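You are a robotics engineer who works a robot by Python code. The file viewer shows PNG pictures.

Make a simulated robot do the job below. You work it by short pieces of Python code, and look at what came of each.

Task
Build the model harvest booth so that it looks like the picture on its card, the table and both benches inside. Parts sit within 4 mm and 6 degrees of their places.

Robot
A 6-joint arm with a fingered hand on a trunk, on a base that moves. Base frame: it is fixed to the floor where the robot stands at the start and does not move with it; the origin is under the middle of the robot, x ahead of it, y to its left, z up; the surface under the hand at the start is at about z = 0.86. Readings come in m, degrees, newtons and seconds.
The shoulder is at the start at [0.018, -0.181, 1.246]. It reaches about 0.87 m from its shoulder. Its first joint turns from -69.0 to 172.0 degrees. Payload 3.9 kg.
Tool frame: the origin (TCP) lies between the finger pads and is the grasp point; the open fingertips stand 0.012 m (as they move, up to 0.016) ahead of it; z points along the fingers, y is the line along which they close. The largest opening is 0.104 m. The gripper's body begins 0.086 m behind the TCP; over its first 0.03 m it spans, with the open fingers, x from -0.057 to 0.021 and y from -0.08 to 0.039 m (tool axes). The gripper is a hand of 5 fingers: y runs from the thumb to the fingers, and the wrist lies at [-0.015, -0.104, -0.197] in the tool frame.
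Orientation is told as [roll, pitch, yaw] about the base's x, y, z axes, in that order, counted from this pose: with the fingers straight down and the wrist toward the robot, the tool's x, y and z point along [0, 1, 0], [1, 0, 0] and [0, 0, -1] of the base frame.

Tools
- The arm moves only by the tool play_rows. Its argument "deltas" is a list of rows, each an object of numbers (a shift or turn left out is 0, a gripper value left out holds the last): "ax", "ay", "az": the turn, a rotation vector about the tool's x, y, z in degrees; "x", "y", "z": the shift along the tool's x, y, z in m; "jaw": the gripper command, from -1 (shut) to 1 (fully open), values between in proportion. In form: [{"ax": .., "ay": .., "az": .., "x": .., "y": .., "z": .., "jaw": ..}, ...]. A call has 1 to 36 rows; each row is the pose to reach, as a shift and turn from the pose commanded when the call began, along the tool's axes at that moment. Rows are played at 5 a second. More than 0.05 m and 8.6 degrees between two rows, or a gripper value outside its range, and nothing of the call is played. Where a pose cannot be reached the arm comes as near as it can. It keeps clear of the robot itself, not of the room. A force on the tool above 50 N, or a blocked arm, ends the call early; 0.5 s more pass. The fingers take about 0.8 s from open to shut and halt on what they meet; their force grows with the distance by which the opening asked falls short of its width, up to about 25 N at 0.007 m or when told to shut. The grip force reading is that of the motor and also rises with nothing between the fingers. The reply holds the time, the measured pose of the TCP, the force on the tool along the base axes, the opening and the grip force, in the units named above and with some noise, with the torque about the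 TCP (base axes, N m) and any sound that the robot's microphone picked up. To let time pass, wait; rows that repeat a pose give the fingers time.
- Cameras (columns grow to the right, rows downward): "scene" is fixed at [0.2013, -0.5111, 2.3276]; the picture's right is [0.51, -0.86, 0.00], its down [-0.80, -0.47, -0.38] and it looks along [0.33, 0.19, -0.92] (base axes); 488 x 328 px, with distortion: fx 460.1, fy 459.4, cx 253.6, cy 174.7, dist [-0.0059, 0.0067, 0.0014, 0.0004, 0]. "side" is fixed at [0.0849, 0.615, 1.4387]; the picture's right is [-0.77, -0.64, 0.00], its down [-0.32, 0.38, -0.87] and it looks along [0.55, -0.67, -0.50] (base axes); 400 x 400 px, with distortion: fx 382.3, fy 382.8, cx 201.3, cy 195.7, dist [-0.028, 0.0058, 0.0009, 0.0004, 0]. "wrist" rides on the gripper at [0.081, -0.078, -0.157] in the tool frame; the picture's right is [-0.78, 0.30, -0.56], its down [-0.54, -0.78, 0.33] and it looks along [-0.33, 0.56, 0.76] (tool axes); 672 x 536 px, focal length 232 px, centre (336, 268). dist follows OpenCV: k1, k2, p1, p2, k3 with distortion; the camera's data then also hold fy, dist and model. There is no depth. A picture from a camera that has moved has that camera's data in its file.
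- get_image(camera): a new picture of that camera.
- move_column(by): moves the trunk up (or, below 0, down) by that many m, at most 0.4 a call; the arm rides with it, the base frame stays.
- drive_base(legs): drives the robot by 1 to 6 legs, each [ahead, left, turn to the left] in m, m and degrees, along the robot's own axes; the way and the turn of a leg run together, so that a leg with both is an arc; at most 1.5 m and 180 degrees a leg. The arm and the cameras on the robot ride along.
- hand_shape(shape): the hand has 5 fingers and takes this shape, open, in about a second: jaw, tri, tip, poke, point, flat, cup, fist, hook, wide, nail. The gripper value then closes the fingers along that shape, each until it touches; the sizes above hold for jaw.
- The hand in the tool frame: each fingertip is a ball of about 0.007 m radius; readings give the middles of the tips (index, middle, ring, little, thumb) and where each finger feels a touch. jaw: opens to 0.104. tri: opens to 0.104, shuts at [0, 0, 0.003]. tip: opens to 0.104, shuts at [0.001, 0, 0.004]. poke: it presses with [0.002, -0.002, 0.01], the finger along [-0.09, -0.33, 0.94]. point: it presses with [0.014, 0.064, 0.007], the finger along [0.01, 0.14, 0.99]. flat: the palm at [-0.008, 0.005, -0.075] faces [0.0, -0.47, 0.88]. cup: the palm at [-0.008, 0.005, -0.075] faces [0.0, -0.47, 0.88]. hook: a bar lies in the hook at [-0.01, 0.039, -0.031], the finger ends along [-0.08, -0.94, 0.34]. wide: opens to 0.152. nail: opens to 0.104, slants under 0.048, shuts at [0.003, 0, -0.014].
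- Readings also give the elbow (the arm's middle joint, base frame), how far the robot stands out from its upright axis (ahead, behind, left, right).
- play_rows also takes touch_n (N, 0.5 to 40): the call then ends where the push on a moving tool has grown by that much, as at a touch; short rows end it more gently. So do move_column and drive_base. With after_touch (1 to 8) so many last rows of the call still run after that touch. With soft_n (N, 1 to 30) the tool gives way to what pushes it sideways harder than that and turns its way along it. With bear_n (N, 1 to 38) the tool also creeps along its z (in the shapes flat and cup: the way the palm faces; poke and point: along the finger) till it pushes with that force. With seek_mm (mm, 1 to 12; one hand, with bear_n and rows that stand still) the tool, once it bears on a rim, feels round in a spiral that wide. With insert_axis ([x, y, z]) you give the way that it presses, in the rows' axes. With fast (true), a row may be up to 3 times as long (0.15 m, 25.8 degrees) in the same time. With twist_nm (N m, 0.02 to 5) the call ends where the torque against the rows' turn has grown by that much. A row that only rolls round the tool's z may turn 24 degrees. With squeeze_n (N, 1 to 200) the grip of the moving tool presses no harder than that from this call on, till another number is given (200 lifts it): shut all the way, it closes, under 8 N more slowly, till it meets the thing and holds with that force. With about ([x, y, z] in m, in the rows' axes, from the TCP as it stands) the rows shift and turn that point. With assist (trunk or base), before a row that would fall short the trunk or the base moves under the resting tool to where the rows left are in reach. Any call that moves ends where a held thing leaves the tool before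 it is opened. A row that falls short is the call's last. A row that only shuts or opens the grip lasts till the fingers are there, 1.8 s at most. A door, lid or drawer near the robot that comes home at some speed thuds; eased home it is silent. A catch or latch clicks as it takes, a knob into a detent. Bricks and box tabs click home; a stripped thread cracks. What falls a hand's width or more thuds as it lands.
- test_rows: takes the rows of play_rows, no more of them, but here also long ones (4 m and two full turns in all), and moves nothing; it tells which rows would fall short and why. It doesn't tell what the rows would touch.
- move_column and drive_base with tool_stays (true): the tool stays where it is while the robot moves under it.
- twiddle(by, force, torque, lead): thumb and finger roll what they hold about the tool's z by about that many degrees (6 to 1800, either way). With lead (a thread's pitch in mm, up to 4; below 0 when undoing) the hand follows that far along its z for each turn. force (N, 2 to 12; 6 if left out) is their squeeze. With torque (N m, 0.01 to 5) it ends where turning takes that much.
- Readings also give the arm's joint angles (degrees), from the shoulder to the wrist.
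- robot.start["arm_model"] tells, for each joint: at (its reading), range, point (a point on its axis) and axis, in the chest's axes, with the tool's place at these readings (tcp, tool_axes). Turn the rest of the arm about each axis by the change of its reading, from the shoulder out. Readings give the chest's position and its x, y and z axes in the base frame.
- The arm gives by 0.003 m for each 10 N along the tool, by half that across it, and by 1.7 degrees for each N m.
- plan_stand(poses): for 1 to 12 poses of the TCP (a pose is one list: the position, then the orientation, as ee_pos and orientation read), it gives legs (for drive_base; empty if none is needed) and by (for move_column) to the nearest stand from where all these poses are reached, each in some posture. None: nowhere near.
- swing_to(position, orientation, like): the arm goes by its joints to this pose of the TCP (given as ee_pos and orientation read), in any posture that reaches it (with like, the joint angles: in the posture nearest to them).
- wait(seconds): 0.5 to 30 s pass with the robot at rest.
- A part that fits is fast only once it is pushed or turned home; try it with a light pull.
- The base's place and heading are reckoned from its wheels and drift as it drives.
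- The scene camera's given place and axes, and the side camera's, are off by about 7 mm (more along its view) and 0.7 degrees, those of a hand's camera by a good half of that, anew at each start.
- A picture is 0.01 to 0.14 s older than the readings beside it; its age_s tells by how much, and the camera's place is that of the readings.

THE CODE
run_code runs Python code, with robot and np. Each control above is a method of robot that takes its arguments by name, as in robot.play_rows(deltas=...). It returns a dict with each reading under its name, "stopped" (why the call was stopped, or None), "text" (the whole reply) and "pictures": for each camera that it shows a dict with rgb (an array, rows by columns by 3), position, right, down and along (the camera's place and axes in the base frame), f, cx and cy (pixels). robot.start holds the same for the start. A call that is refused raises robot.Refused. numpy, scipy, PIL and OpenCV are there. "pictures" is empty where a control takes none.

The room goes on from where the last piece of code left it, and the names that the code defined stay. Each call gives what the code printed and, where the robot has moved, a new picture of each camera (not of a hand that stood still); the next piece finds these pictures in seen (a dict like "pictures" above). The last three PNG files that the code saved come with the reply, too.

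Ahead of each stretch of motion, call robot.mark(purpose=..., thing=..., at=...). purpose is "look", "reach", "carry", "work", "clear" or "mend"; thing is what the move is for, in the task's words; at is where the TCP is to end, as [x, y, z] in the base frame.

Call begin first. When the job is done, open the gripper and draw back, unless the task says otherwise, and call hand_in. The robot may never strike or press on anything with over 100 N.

Request:
begin()

```text
The code runs in /workdir/runs/start0.
clock: 0.0
ee_pos: [0.3815, -0.251, 1.0657]
orientation: [0.0, 0.0, 0.0]
ft_force: [0.2, 0.8, -0.1]
torque: [-0.02, -0.03, 0.0]
gripper_width: 0.1039
grasp_force: 0.1
shape: jaw
fingertips: [[0.0065, 0.0585, 0.0029], [-0.0101, 0.059, 0.0048], [-0.0273, 0.059, -0.0005], [-0.0436, 0.0568, -0.019], [0.0, -0.0586, 0.0018]]
joint angles: [25.8, 59.0, 0.0, 131.1, -122.3, 99.3, -145.3]
elbow: [0.1157, -0.4648, 1.0986]
trunk travel left (down, up): [-0.35, 0.107]
robot x, y, heading: [-0.0023, 0.0003, 0.2]
stands out: [0.457, 0.284, 0.284, 0.55]
chest position: [-0.0209, -0.004, 1.2482]
chest axes: [[0.9995, 0.0001, -0.0322], [0.0, 1.0, 0.0034], [0.0322, -0.0034, 0.9995]]
at 0 s; pictures: scene, wrist, side
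```

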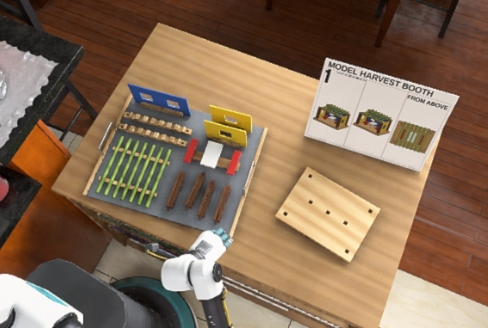

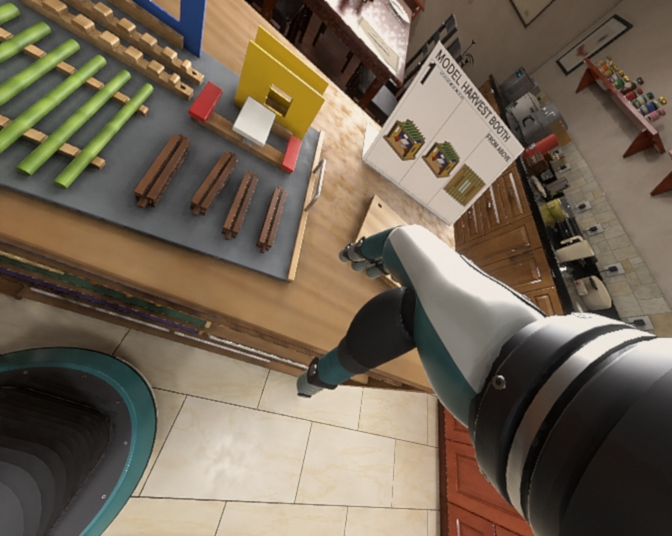

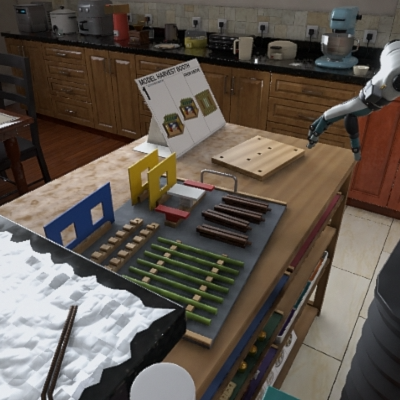

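```python
import numpy as np, cv2, os
from PIL import Image
print(os.getcwd())
st=robot.start
print(st.keys())
print(st['arm_model'])
for k,v in st['pictures'].items():
    print(k,{a:(b if a!='rgb' else b.shape) for a,b in v.items()})
def crop(rgb,box,s,name):
    im=Image.fromarray(rgb).crop(box)
    im=im.resize((int(im.width*s),int(im.height*s)),Image.LANCZOS); im.save(name)
P=st['pictures']
crop(P['scene']['rgb'],(295,45,470,185),7,'a.png')
crop(P['wrist']['rgb'],(350,30,535,230),6,'b.png')
crop(P['scene']['rgb'],(75,70,280,245),6,'c.png')
```

```text
/workdir/runs/start0
dict_keys(['stopped', 'text', 'clock', 'ee_pos', 'orientation', 'ft_force', 'torque', 'gripper_width', 'grasp_force', 'shape', 'fingertips', 'joint angles', 'elbow', 'trunk travel left (down, up)', 'robot x, y, heading', 'stands out', 'chest position', 'chest axes', 'pictures', 'arm_model'])
{'at': [25.76, 59.0, 0.0, 131.15, -122.32, 99.26, -145.25], 'range': [[-66.0, 170.0], [-23.0, 147.0], [0.0, 0.0], [2.0, 144.0], [-164.0, 164.0], [-115.0, 115.0], [-172.0, 172.0]], 'point': [[0.0393, -0.1074, 0.0014], [0.0393, -0.1771, 0.0017], [0.0616, -0.2624, -0.0441], [0.1404, -0.4613, -0.1379], [0.2146, -0.4257, -0.0785], [0.2965, -0.2584, 0.0291], [0.331, -0.2586, -0.0137]], 'axis': [[-0.0001, -1.0, 0.0034], [-0.9004, -0.0014, -0.435], [0.0, 0.0, 0.0], [-0.3729, -0.5124, 0.7735], [0.5307, 0.5661, 0.6308], [-0.4438, 0.8197, -0.3621], [0.6273, -0.0044, -0.7787]], 'slides': [False, False, False, False, False, False, False], 'tcp': [0.4073, -0.2445, -0.1647], 'tool_axes': [[0.0001, 1.0, -0.0056], [0.9995, 0.0001, 0.0323], [0.0323, -0.0056, -0.9995]]}
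scene {'position': array([ 0.2013, -0.5111,  2.3276]), 'right': array([ 0.5054, -0.8629,  0.    ]), 'down': array([-0.7978, -0.4673, -0.3809]), 'along': array([ 0.3287,  0.1925, -0.9246]), 'f': 460.1, 'cx': 253.6, 'cy': 174.7, 'fy': 459.4, 'dist': array([-0.0059,  0.0067,  0.0014,  0.0004,  0.    ]), 'model': 'radial', 'age_s': 0.082, 'rgb': (328, 488, 3)}
wrist {'position': array([ 0.3038, -0.1706,  1.2238]), 'right': array([ 0.2957, -0.7761,  0.557 ]), 'down': array([-0.7768, -0.5347, -0.3327]), 'along': array([ 0.5561, -0.3343, -0.761 ]), 'f': 232.1, 'cx': 336.0, 'cy': 268.0, 'age_s': 0.047, 'rgb': (536, 672, 3)}
side {'position': array([0.0849, 0.615 , 1.4387]), 'right': array([-0.7715, -0.6363,  0.    ]), 'down': array([-0.3167,  0.3841, -0.8673]), 'along': array([ 0.5518, -0.6691, -0.4978]), 'f': 382.3, 'cx': 201.3, 'cy': 195.7, 'fy': 382.8, 'dist': array([-0.028 ,  0.0058,  0.0009,  0.0004,  0.    ]), 'model': 'radial', 'age_s': 0.061, 'rgb': (400, 400, 3)}
at 0 s; pictures: a.png, b.png, c.png
```

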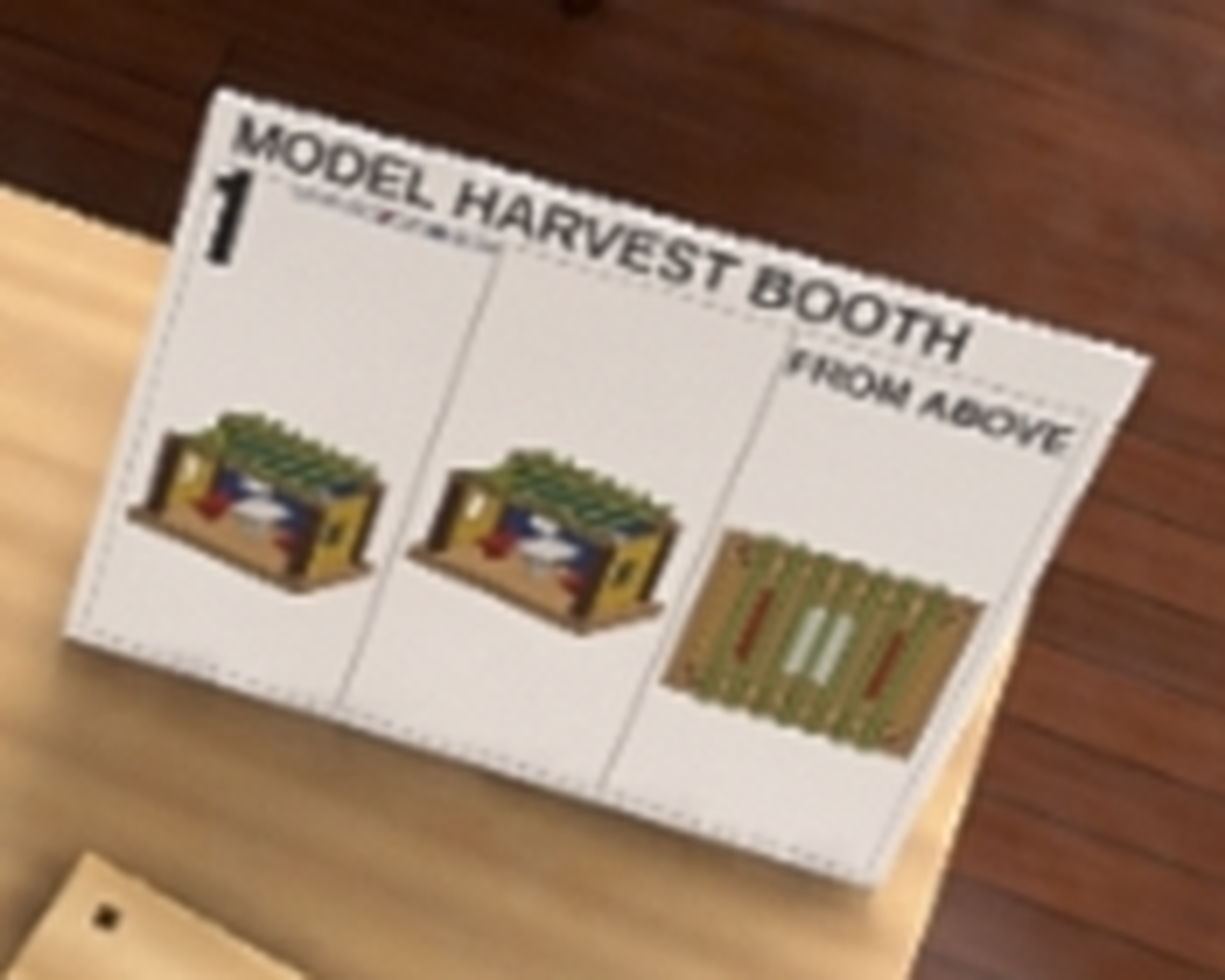

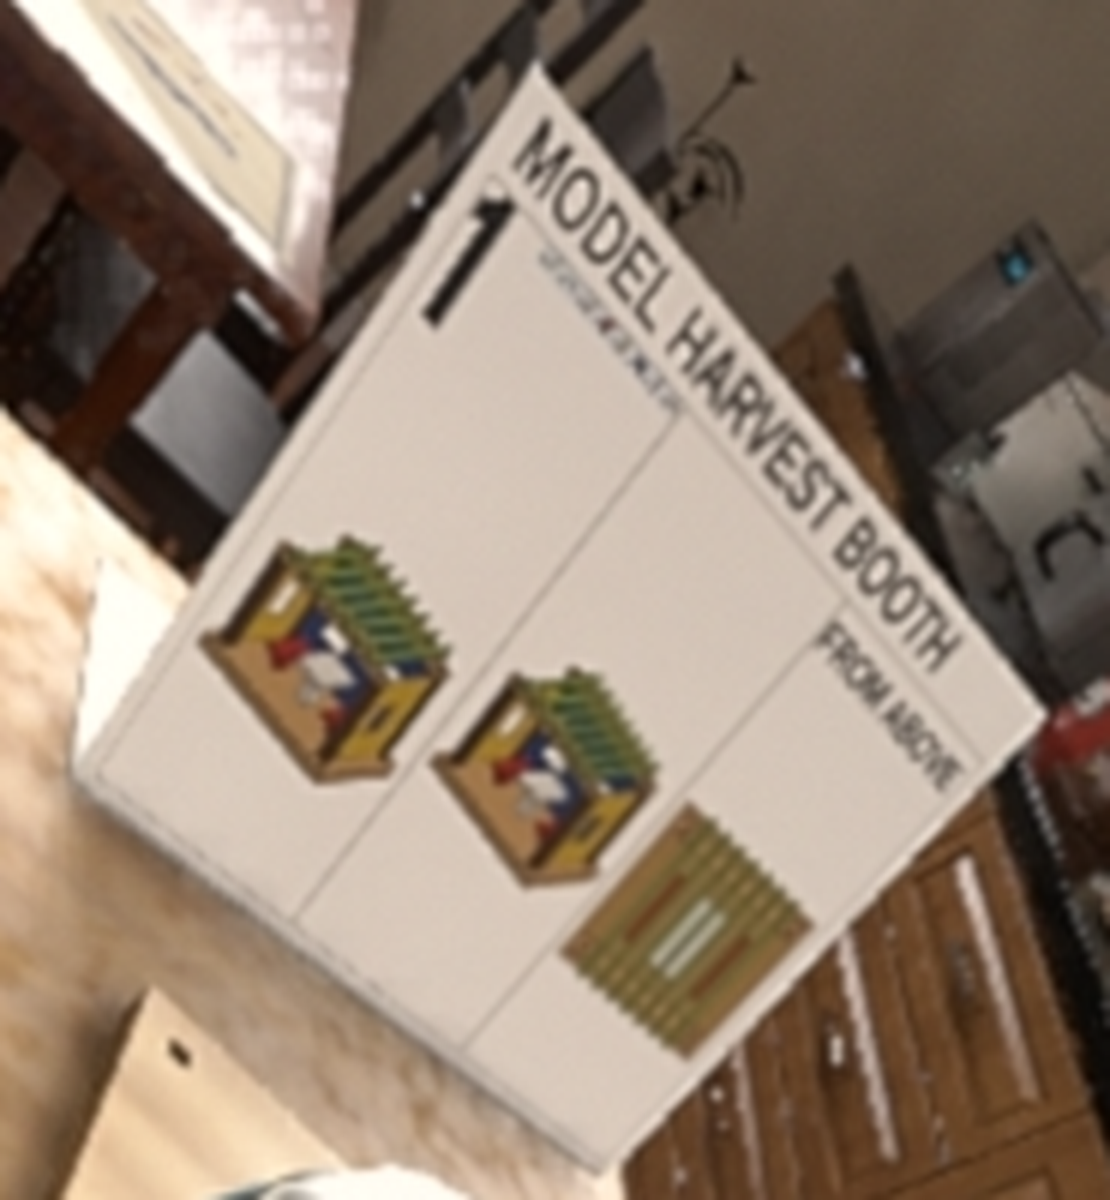

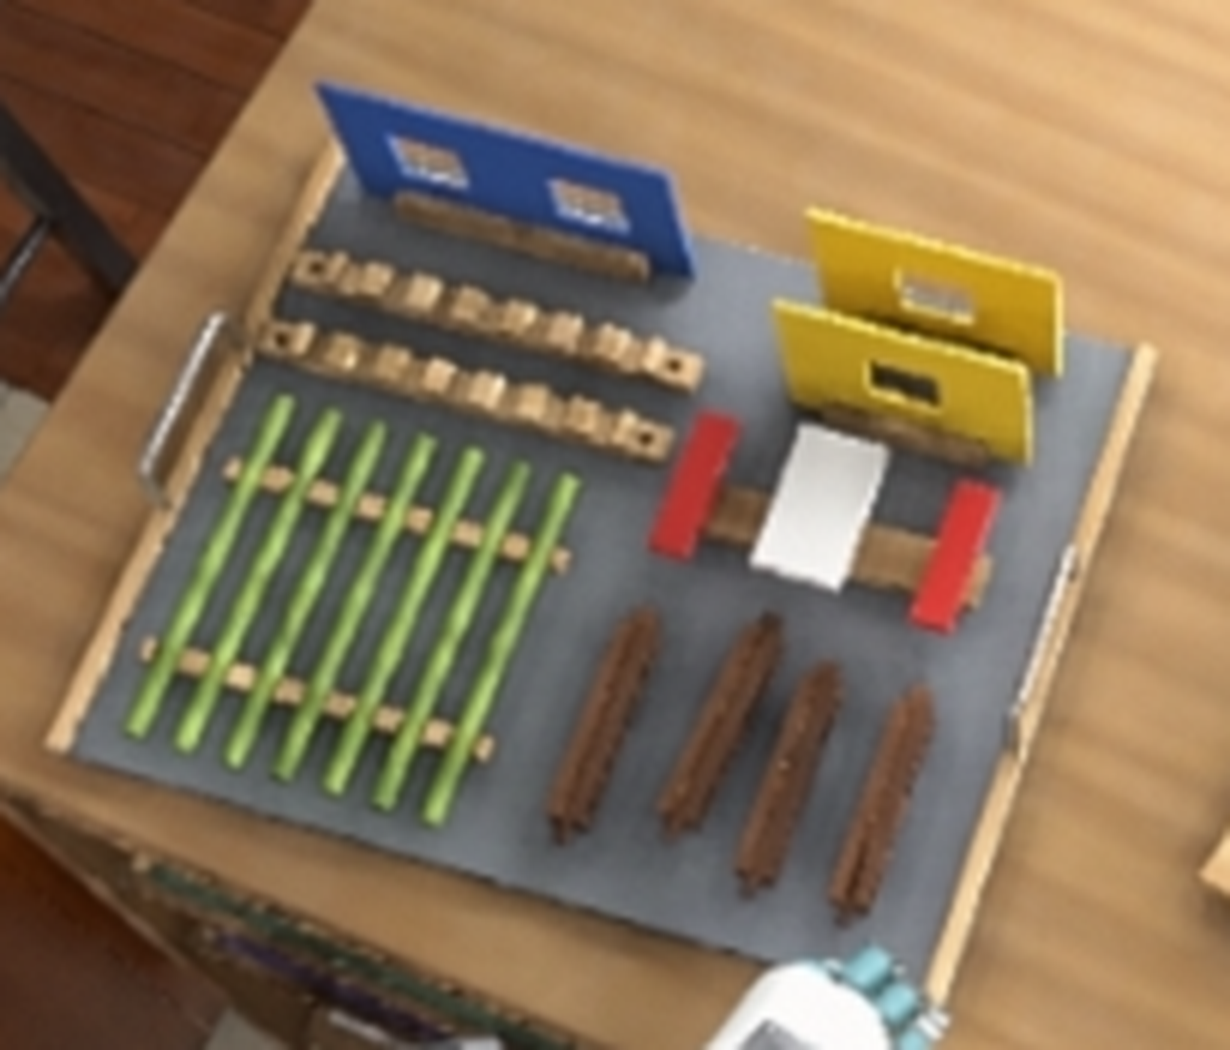

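```python
def grab(cam,n=8):
    acc=None
    for i in range(n):
        r=robot.get_image(camera=cam)
        p=r['pictures'][cam]
        acc=p['rgb'].astype(np.float32) if acc is None else acc+p['rgb']
    p=dict(p); p['rgb']=np.clip(acc/n+0.5,0,255).astype(np.uint8); p['f32']=acc/n
    return p
import time
t=time.time()
S0=grab('scene',10);W0=grab('wrist',10);D0=grab('side',10)
print(time.time()-t)
r=robot.get_image(camera='wrist');print(r['text'])
crop(W0['rgb'],(110,100,330,290),6,'a.png')
crop(W0['rgb'],(0,0,230,200),5.5,'b.png')
crop(D0['rgb'],(30,130,320,350),4.5,'c.png')
```

```text
18.376335620880127
taken
at 0 s; pictures: a.png, b.png, c.png
```

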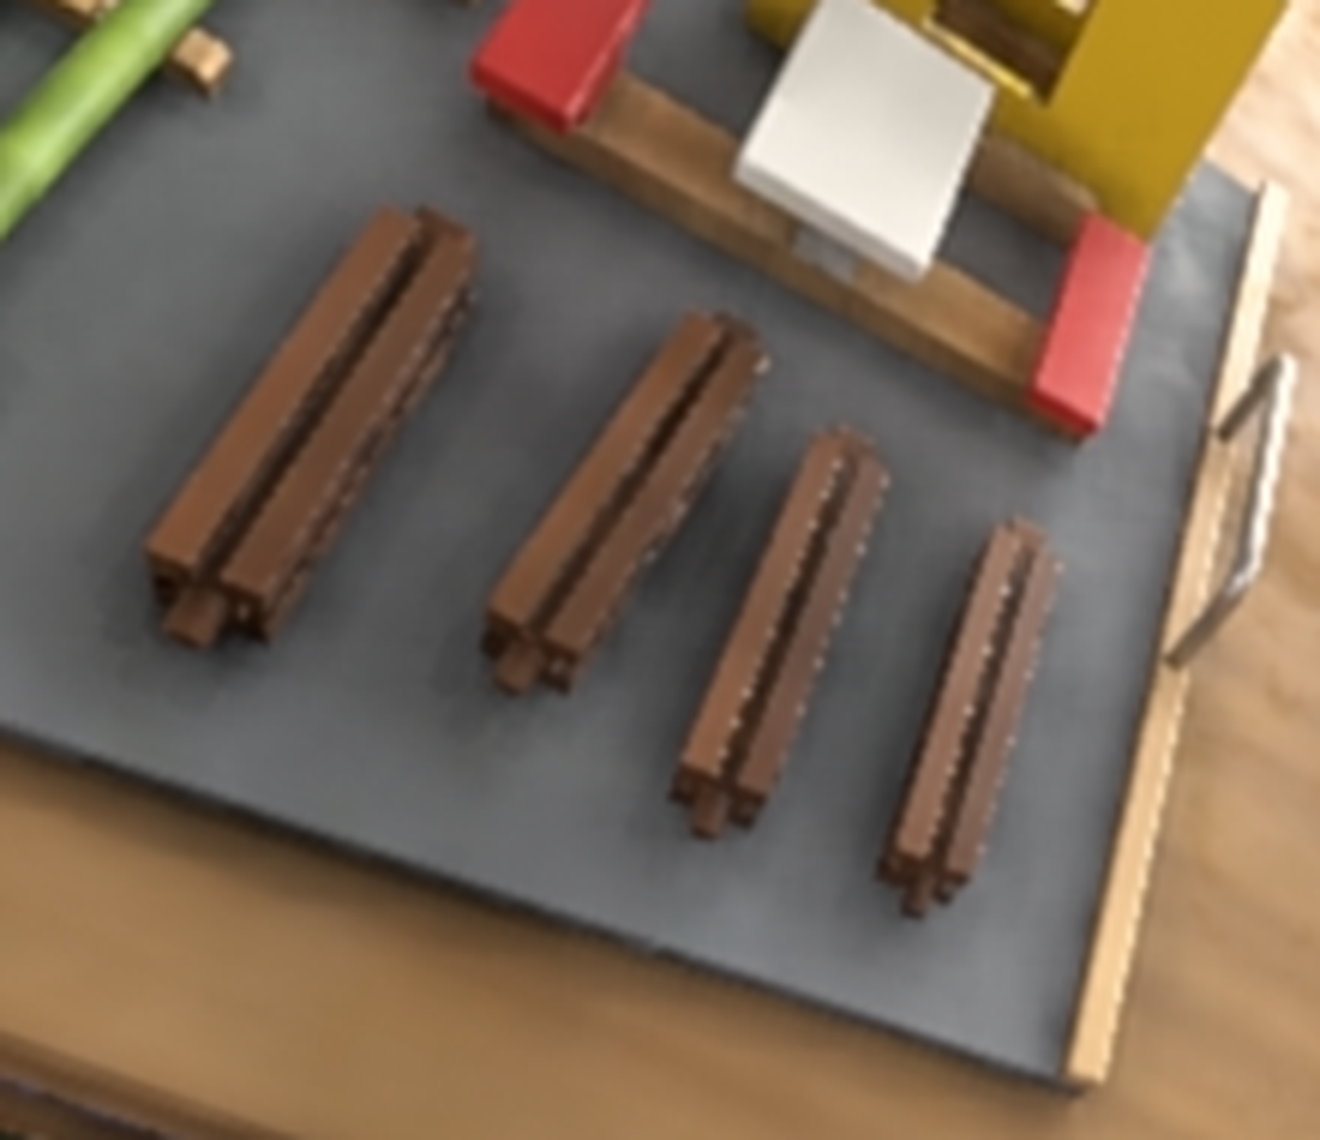

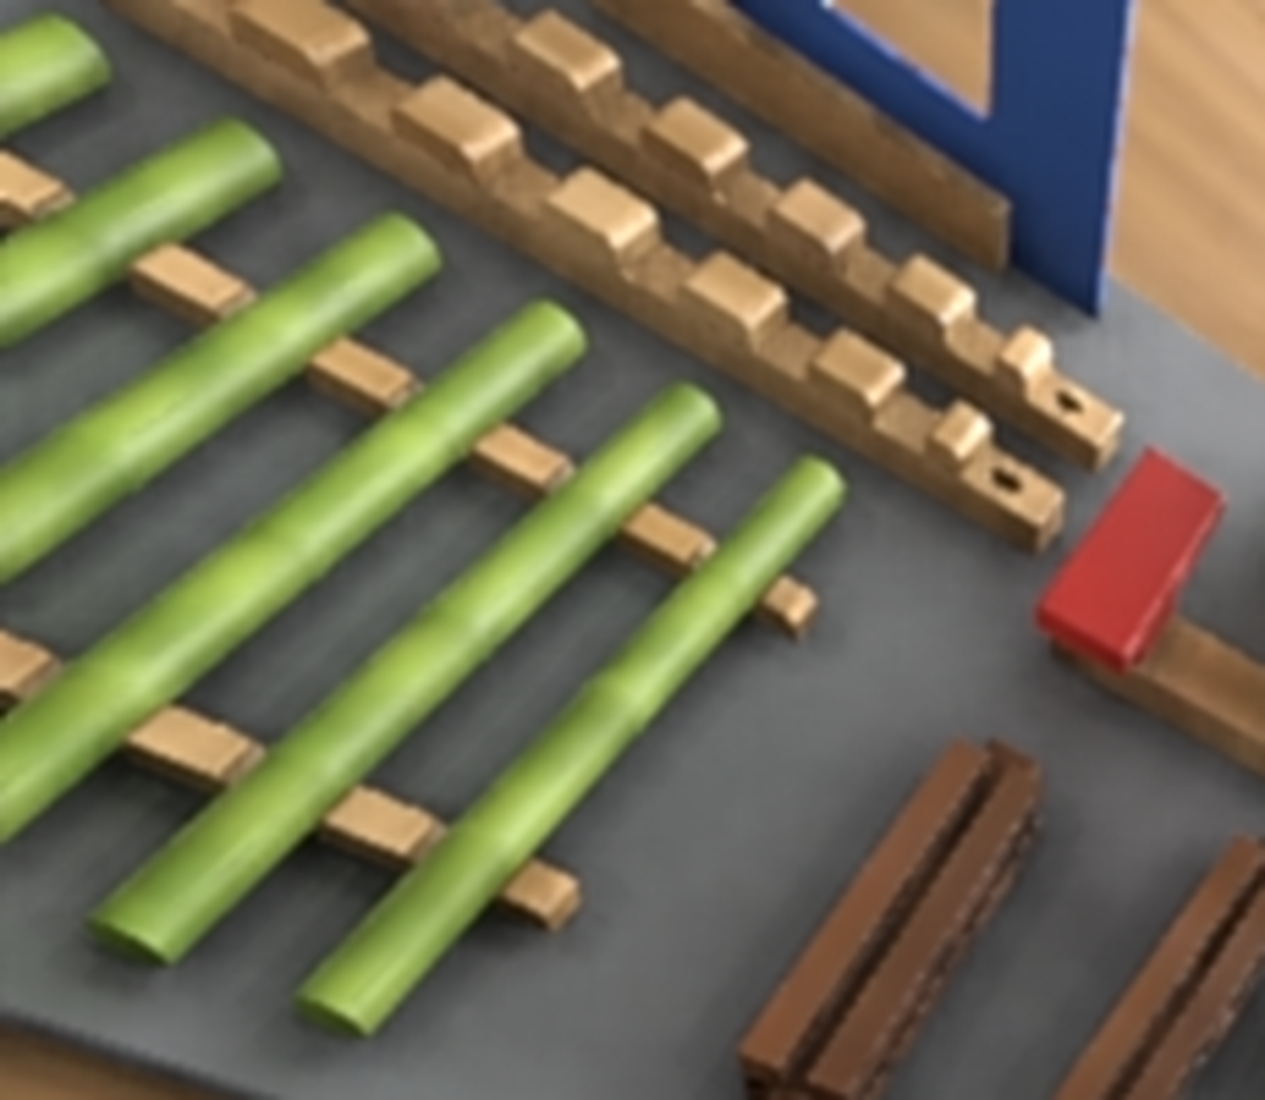

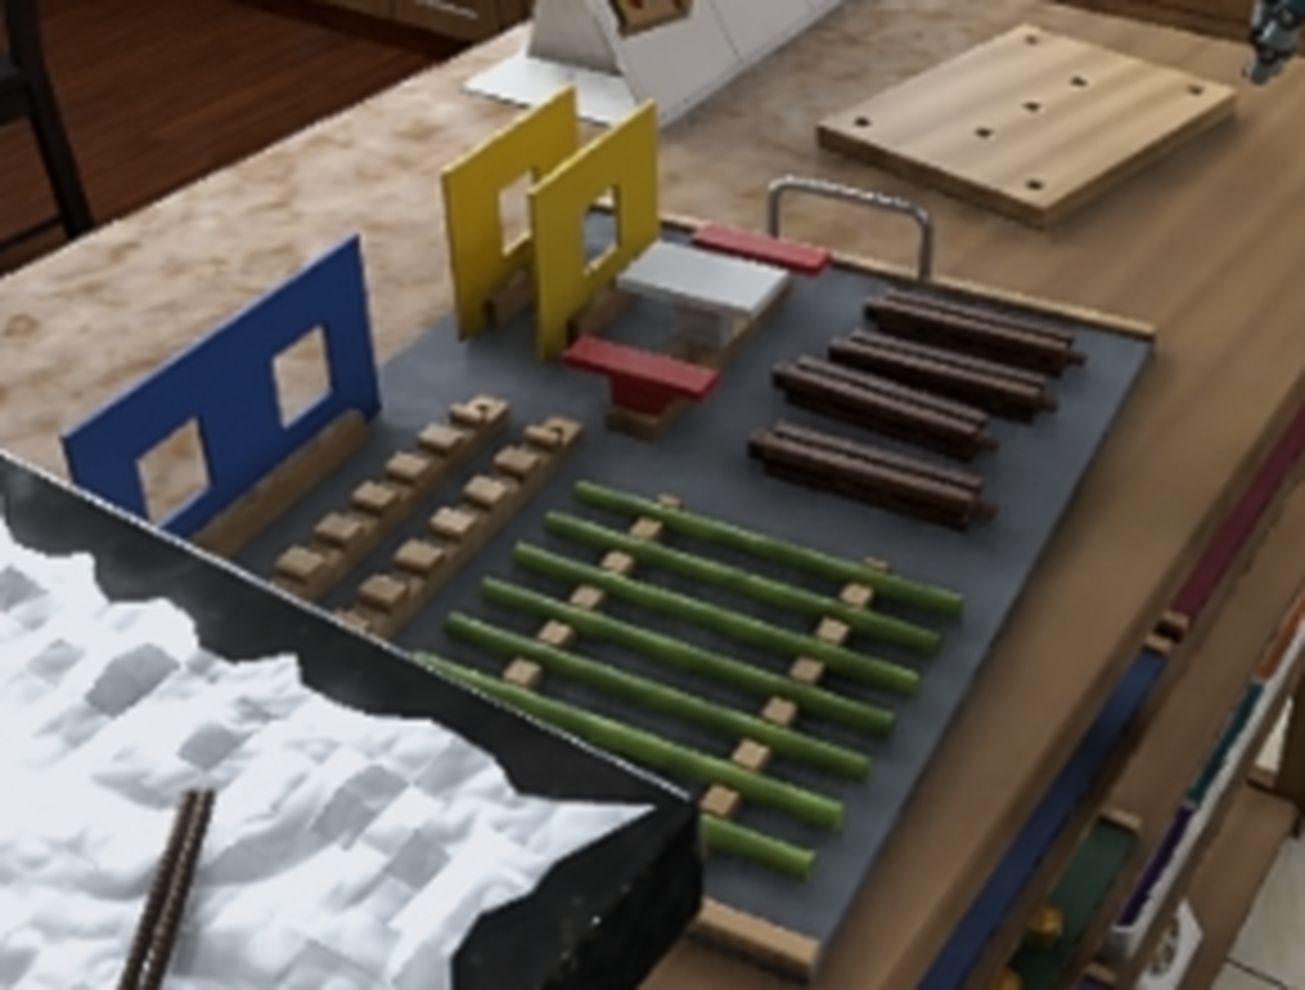

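```python
from scipy.spatial.transform import Rotation as Rot
from scipy.optimize import least_squares
def camR(c):
    R=np.array([c['right'],c['down'],c['along']],float)
    u,s,vt=np.linalg.svd(R); return u@vt
def camK(c): return np.array([[c['f'],0,c['cx']],[0,c.get('fy',c['f']),c['cy']],[0,0,1.]])
def camD(c): return np.array(c.get('dist',np.zeros(5)),float)
def proj(c,X):
    X=np.asarray(X,float); sh=X.shape[:-1]
    Y=(X.reshape(-1,3)-np.array(c['position']))@camR(c).T
    x=Y[:,0]/Y[:,2]; y=Y[:,1]/Y[:,2]
    k1,k2,p1,p2,k3=camD(c); r2=x*x+y*y; g=1+k1*r2+k2*r2**2+k3*r2**3
    xd=x*g+2*p1*x*y+p2*(r2+2*x*x); yd=y*g+p1*(r2+2*y*y)+2*p2*x*y
    K=camK(c)
    return np.stack([K[0,0]*xd+K[0,2],K[1,1]*yd+K[1,2]],-1).reshape(sh+(2,))
def ray(c,uv):
    p=cv2.undistortPoints(np.array(uv,float).reshape(-1,1,2),camK(c),camD(c)).reshape(-1,2)
    d=np.c_[p,np.ones(len(p))]@camR(c); d/=np.linalg.norm(d,axis=1)[:,None]
    return d
def onz(c,uv,z):
    d=ray(c,uv); o=np.array(c['position']); t=(z-o[2])/d[:,2]
    r=o+d*t[:,None]
    return r[0] if np.ndim(uv)==1 else r
def tri(obs):
    A=np.zeros((3,3));b=np.zeros(3)
    for c,uv in obs:
        d=ray(c,uv)[0];M=np.eye(3)-np.outer(d,d);A+=M;b+=M@np.array(c['position'])
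    X=np.linalg.solve(A,b)
    return X,[np.round(proj(c,X)-np.array(uv),1) for c,uv in obs]
def ortho(c,xr,yr,z,res=0.0005,grid=0.05,name=None):
    xs=np.arange(xr[1],xr[0],-res); ys=np.arange(yr[1],yr[0],-res)
    X,Y=np.meshgrid(xs,ys,indexing='ij')
    uv=proj(c,np.stack([X,Y,np.full_like(X,z)],-1)).astype(np.float32)
    im=cv2.remap(c['rgb'],uv[...,0],uv[...,1],cv2.INTER_CUBIC)
    if grid:
        for x in np.arange(np.ceil(xr[0]/grid)*grid,xr[1],grid):
            i=int(round((xr[1]-x)/res)); ov=im.copy(); cv2.line(ov,(0,i),(im.shape[1],i),(0,255,255),1); im=cv2.addWeighted(im,.7,ov,.3,0); cv2.putText(im,'%.2f'%x,(2,i-2),0,.45,(255,255,255),1)
        for y in np.arange(np.ceil(yr[0]/grid)*grid,yr[1],grid):
            j=int(round((yr[1]-y)/res)); ov=im.copy(); cv2.line(ov,(j,0),(j,im.shape[0]),(0,255,255),1); im=cv2.addWeighted(im,.7,ov,.3,0); cv2.putText(im,'%.2f'%y,(j+2,12),0,.45,(255,255,255),1)
    if name: Image.fromarray(im).save(name)
    return im
def zoom(c,box,s,name=None,step=10,pts=None,gain=1.0):
    x0,y0,x1,y1=box
    M=np.array([[s,0,-s*x0],[0,s,-s*y0]],float)
    src=c['rgb'] if gain==1 else (255*(c['rgb']/255.)**(1/gain)).astype(np.uint8)
    im=cv2.warpAffine(src,M,(int((x1-x0)*s),int((y1-y0)*s)),flags=cv2.INTER_CUBIC)
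    if step:
        for x in range(int(np.ceil(x0/step))*step,int(x1),step):
            j=int((x-x0)*s); cv2.line(im,(j,0),(j,8),(255,255,0),1); cv2.putText(im,str(x),(j+2,20),0,.4,(255,255,0),1)
        for y in range(int(np.ceil(y0/step))*step,int(y1),step):
            i=int((y-y0)*s); cv2.line(im,(0,i),(8,i),(255,255,0),1); cv2.putText(im,str(y),(10,i+4),0,.4,(255,255,0),1)
    if pts is not None:
        for p in np.array(pts).reshape(-1,2):
            cv2.drawMarker(im,(int(round((p[0]-x0)*s)),int(round((p[1]-y0)*s))),(0,255,255),cv2.MARKER_CROSS,9,1)
    if name: Image.fromarray(im).save(name)
    return im
ortho(S0,(0.2,1.15),(-0.75,0.5),0.86,res=0.001,name='a.png')
zoom(S0,(270,160,390,270),9,'b.png')
zoom(D0,(205,130,315,185),11,'c.png')
```

```text
at 0 s; pictures: a.png, b.png, c.png
```

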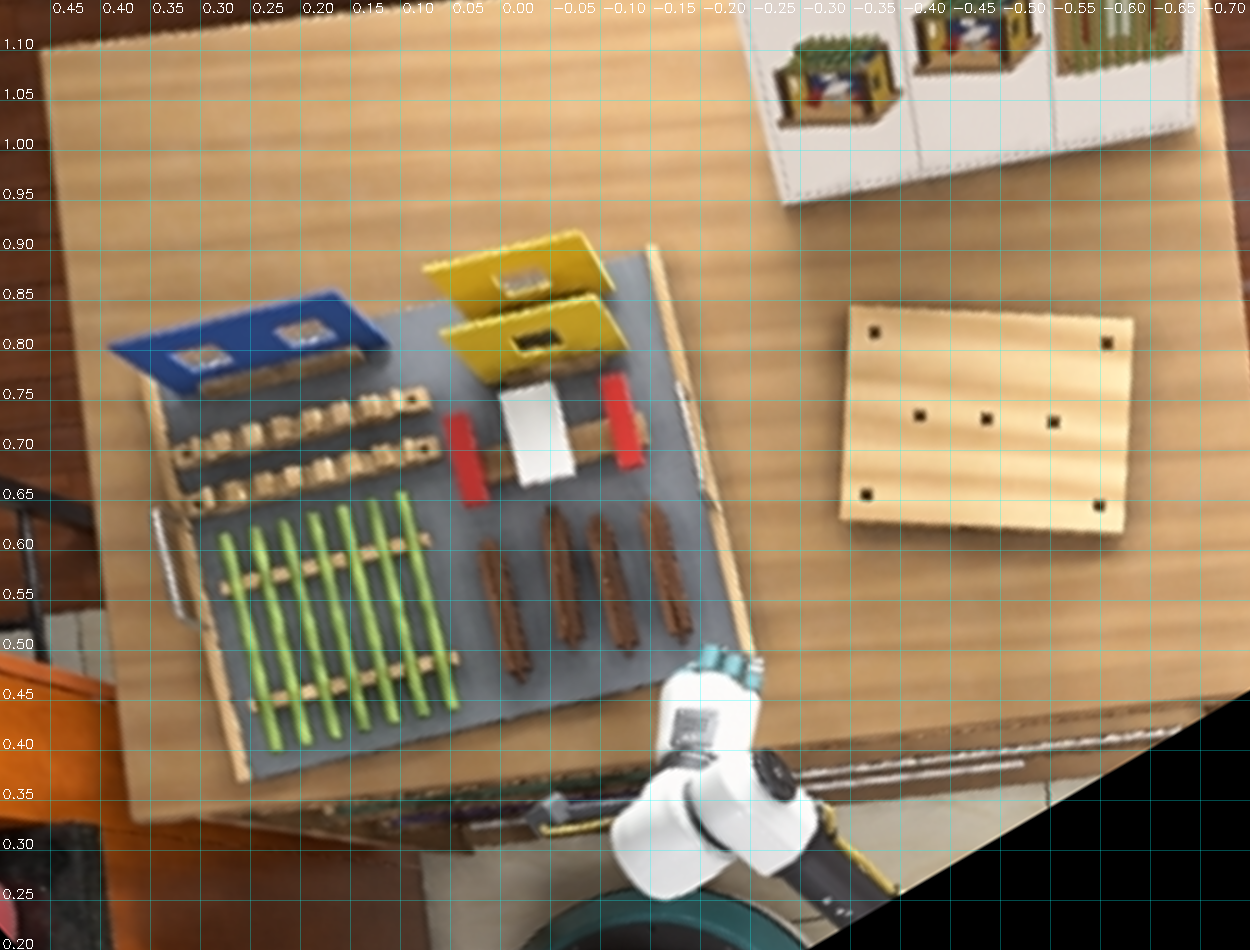

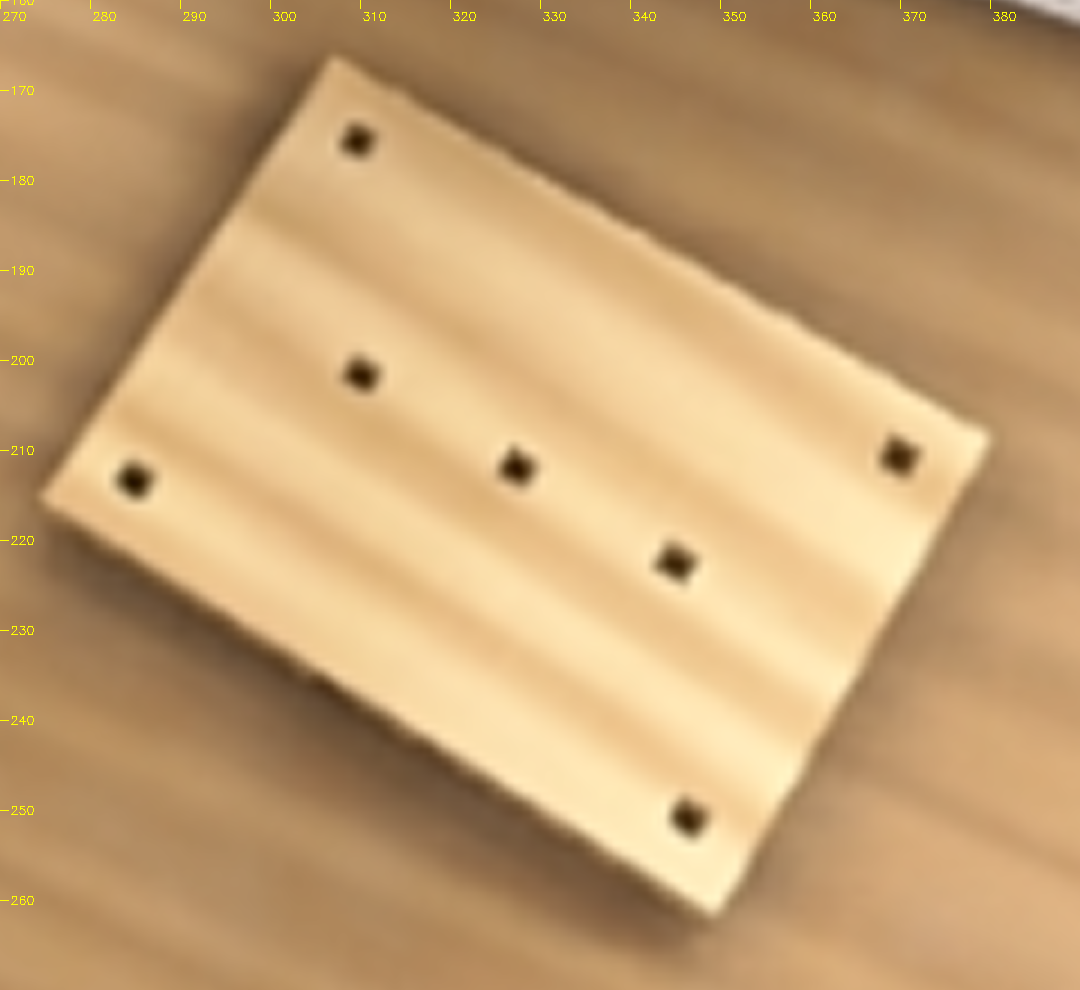

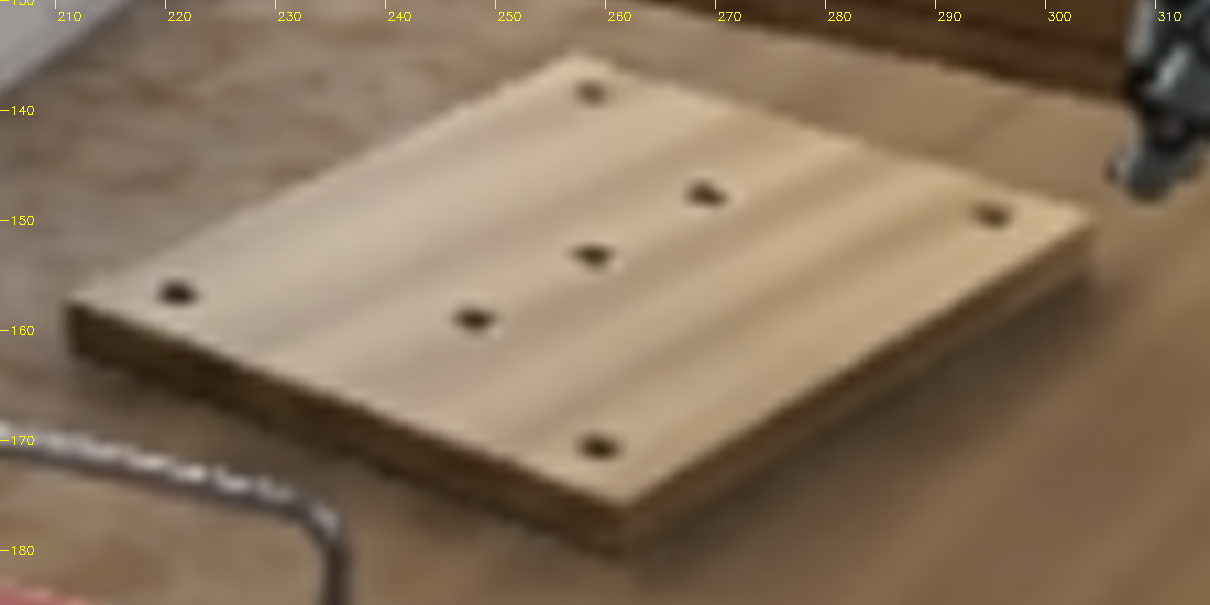

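```python
def darkblob(c,uv,r=3):
    g=c['f32'].mean(2) if 'f32' in c else c['rgb'].astype(float).mean(2)
    u,v=uv
    for it in range(3):
        u0,v0=int(round(u)),int(round(v))
        P=g[v0-r:v0+r+1,u0-r:u0+r+1]
        bg=np.median(np.r_[P[0],P[-1],P[:,0],P[:,-1]])
        w=np.clip(bg-P-0.15*(bg-P.min()),0,None)
        yy,xx=np.mgrid[-r:r+1,-r:r+1]
        u=u0+(w*xx).sum()/w.sum(); v=v0+(w*yy).sum()/w.sum()
    return np.array([u,v])
hs={'BL':(309.7,175.5),'BR':(370,210.8),'FL':(285,213.3),'FR':(346.5,251),'ML':(310.2,201.5),'MC':(327.5,212),'MR':(345,222.5)}
hd={'BL':(221,156.6),'BR':(258.7,138.4),'FL':(259.5,170.6),'FR':(295.2,149.6),'ML':(248,159),'MC':(258.8,153.2),'MR':(269,147.7)}
for k in hs:
    hs[k]=darkblob(S0,hs[k],4); hd[k]=darkblob(D0,hd[k],3)
    X,e=tri([(S0,hs[k]),(D0,hd[k])]); print(k,X.round(4),e)
def rect(c,q,name,W=1400,H=900):
    M=cv2.getPerspectiveTransform(np.float32(q),np.float32([[0,0],[W,0],[W,H],[0,H]]))
    im=cv2.warpPerspective(c['rgb'],M,(W,H),flags=cv2.INTER_CUBIC); Image.fromarray(im).save(name)
rect(W0,[(350+537/6-.5,30+60/6-.5),(350+1050/6-.5,30+712/6-.5),(350+600/6-.5,30+1175/6-.5),(350+75/6-.5,30+780/6-.5)],'a.png')
rect(S0,[(295+218/7-.5,45+88/7-.5),(295+1155/7-.5,45+357/7-.5),(295+875/7-.5,45+888/7-.5),(295+62/7-.5,45+635/7-.5)],'b.png')
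zoom(D0,(130,55,230,160),10,'c.png')
```

```text
BL [ 0.8099 -0.3752  0.888 ] [array([ 0.1, -1.1]), array([1. , 0.5])]
BR [ 0.7934 -0.6032  0.8989] [array([ 0.1, -0.8]), array([0.6, 0.3])]
FL [ 0.6491 -0.3681  0.8885] [array([ 0.1, -0.8]), array([0.7, 0.3])]
FR [ 0.6356 -0.5956  0.9009] [array([ 0.2, -0.9]), array([0.8, 0.3])]
ML [ 0.7259 -0.4203  0.8905] [array([ 0.1, -0.8]), array([0.7, 0.3])]
MC [ 0.7229 -0.4857  0.8911] [array([ 0.1, -0.9]), array([0.8, 0.4])]
MR [ 0.7198 -0.5511  0.8921] [array([ 0.1, -1. ]), array([0.8, 0.4])]
at 0 s; pictures: a.png, b.png, c.png
```

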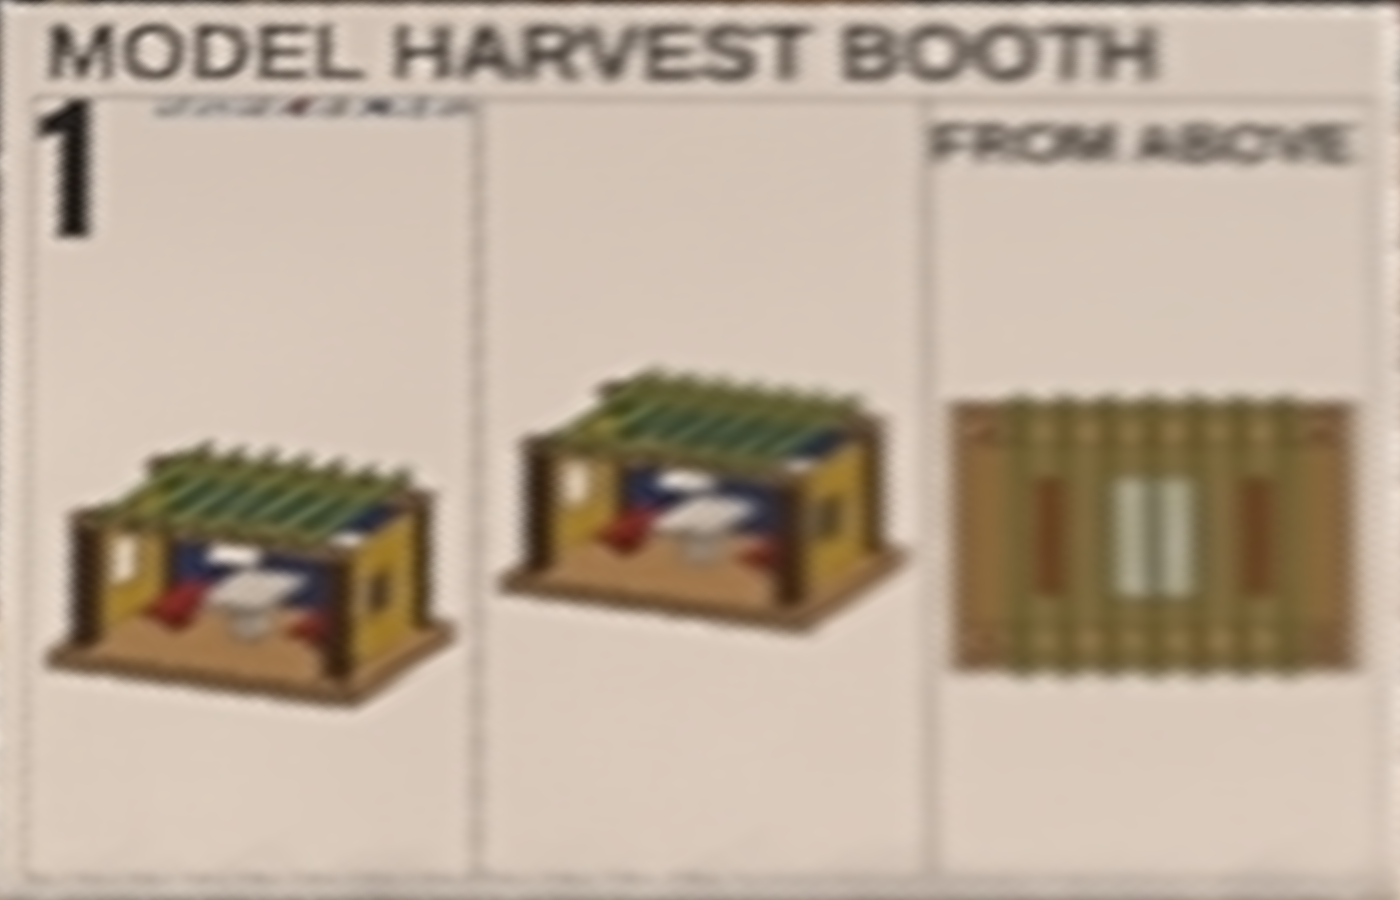

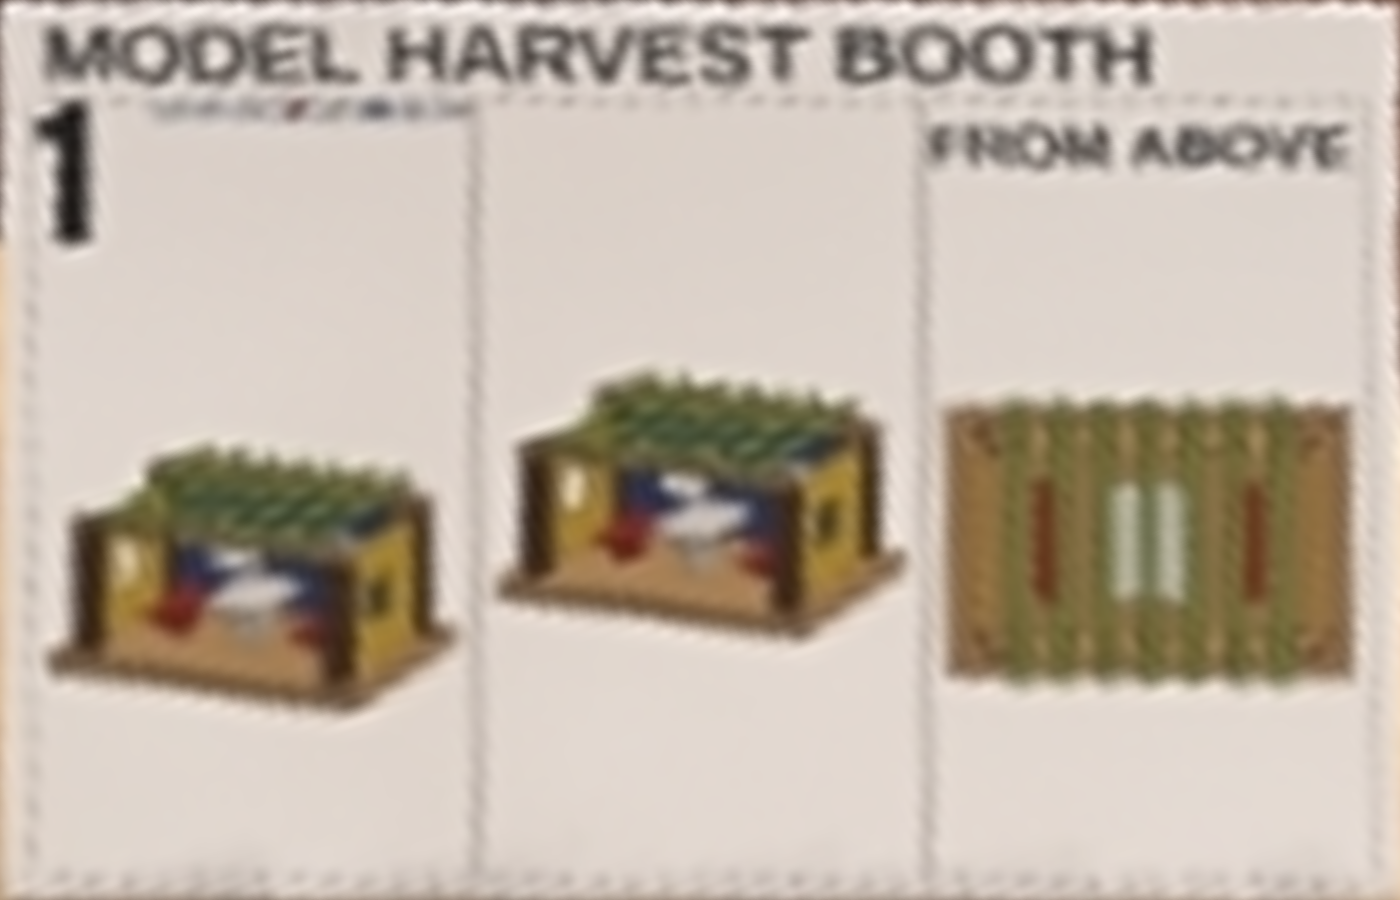

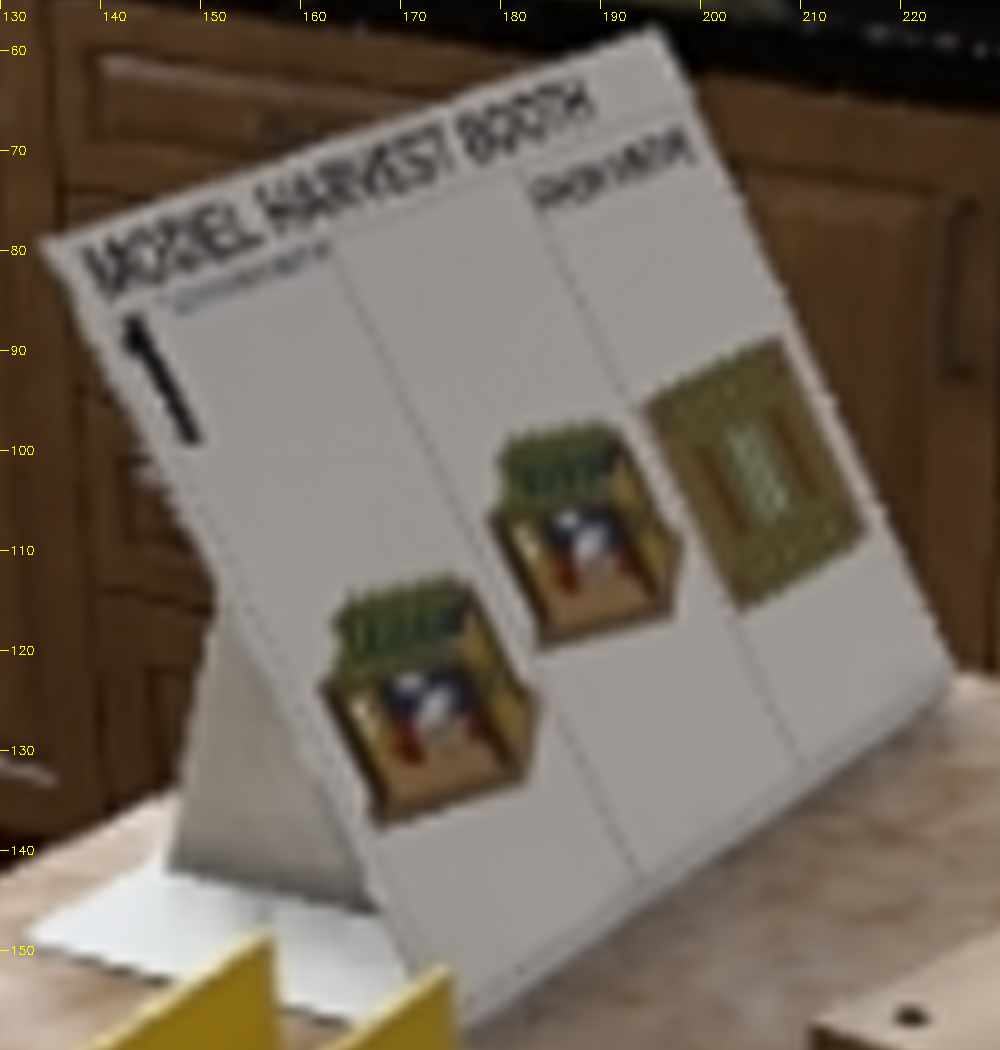

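```python
zoom(D0,(190,188,280,252),14,'a.png',gain=1.8)
zoom(W0,(128,128,245,222),11,'b.png',gain=1.8)
zoom(S0,(160,165,240,230),15,'c.png',gain=1.4)
for name,poses in {
 'BRdown':[[0.79,-0.60,1.02,0,0,0]],
 'blue':[[0.78,0.22,0.97,0,0,12]],
 'post':[[0.54,0.0,0.88,0,0,102]],
 'postm':[[0.54,0.0,0.88,0,0,-78]],
 'all':[[0.79,-0.60,1.02,0,0,0],[0.78,0.22,0.97,0,0,12],[0.54,0.0,0.88,0,0,102],[0.5,0.25,0.88,0,0,102]],
 }.items():
    try:
        r=robot.plan_stand(poses=poses); print(name,r['text'])
    except Exception as e: print(name,e)
print(r.keys())
```

```text
BRdown legs: [[0.075, -0.375, 0.0], [0.0, 0.0, 30.0]]
by: 0.0
blue legs: [[0.075, 0.0, 0.0], [0.0, 0.0, 60.0]]
by: 0.0
post legs: [[0.075, 0.0, 0.0]]
by: 0.0
postm legs: [[0.0, 0.075, 0.0], [0.0, 0.0, 30.0]]
by: 0.1
all legs: None
by: None
dict_keys(['stopped', 'text', 'legs', 'by', 'pictures'])
at 0 s; pictures: scene, wrist, side, a.png, b.png, c.png
```

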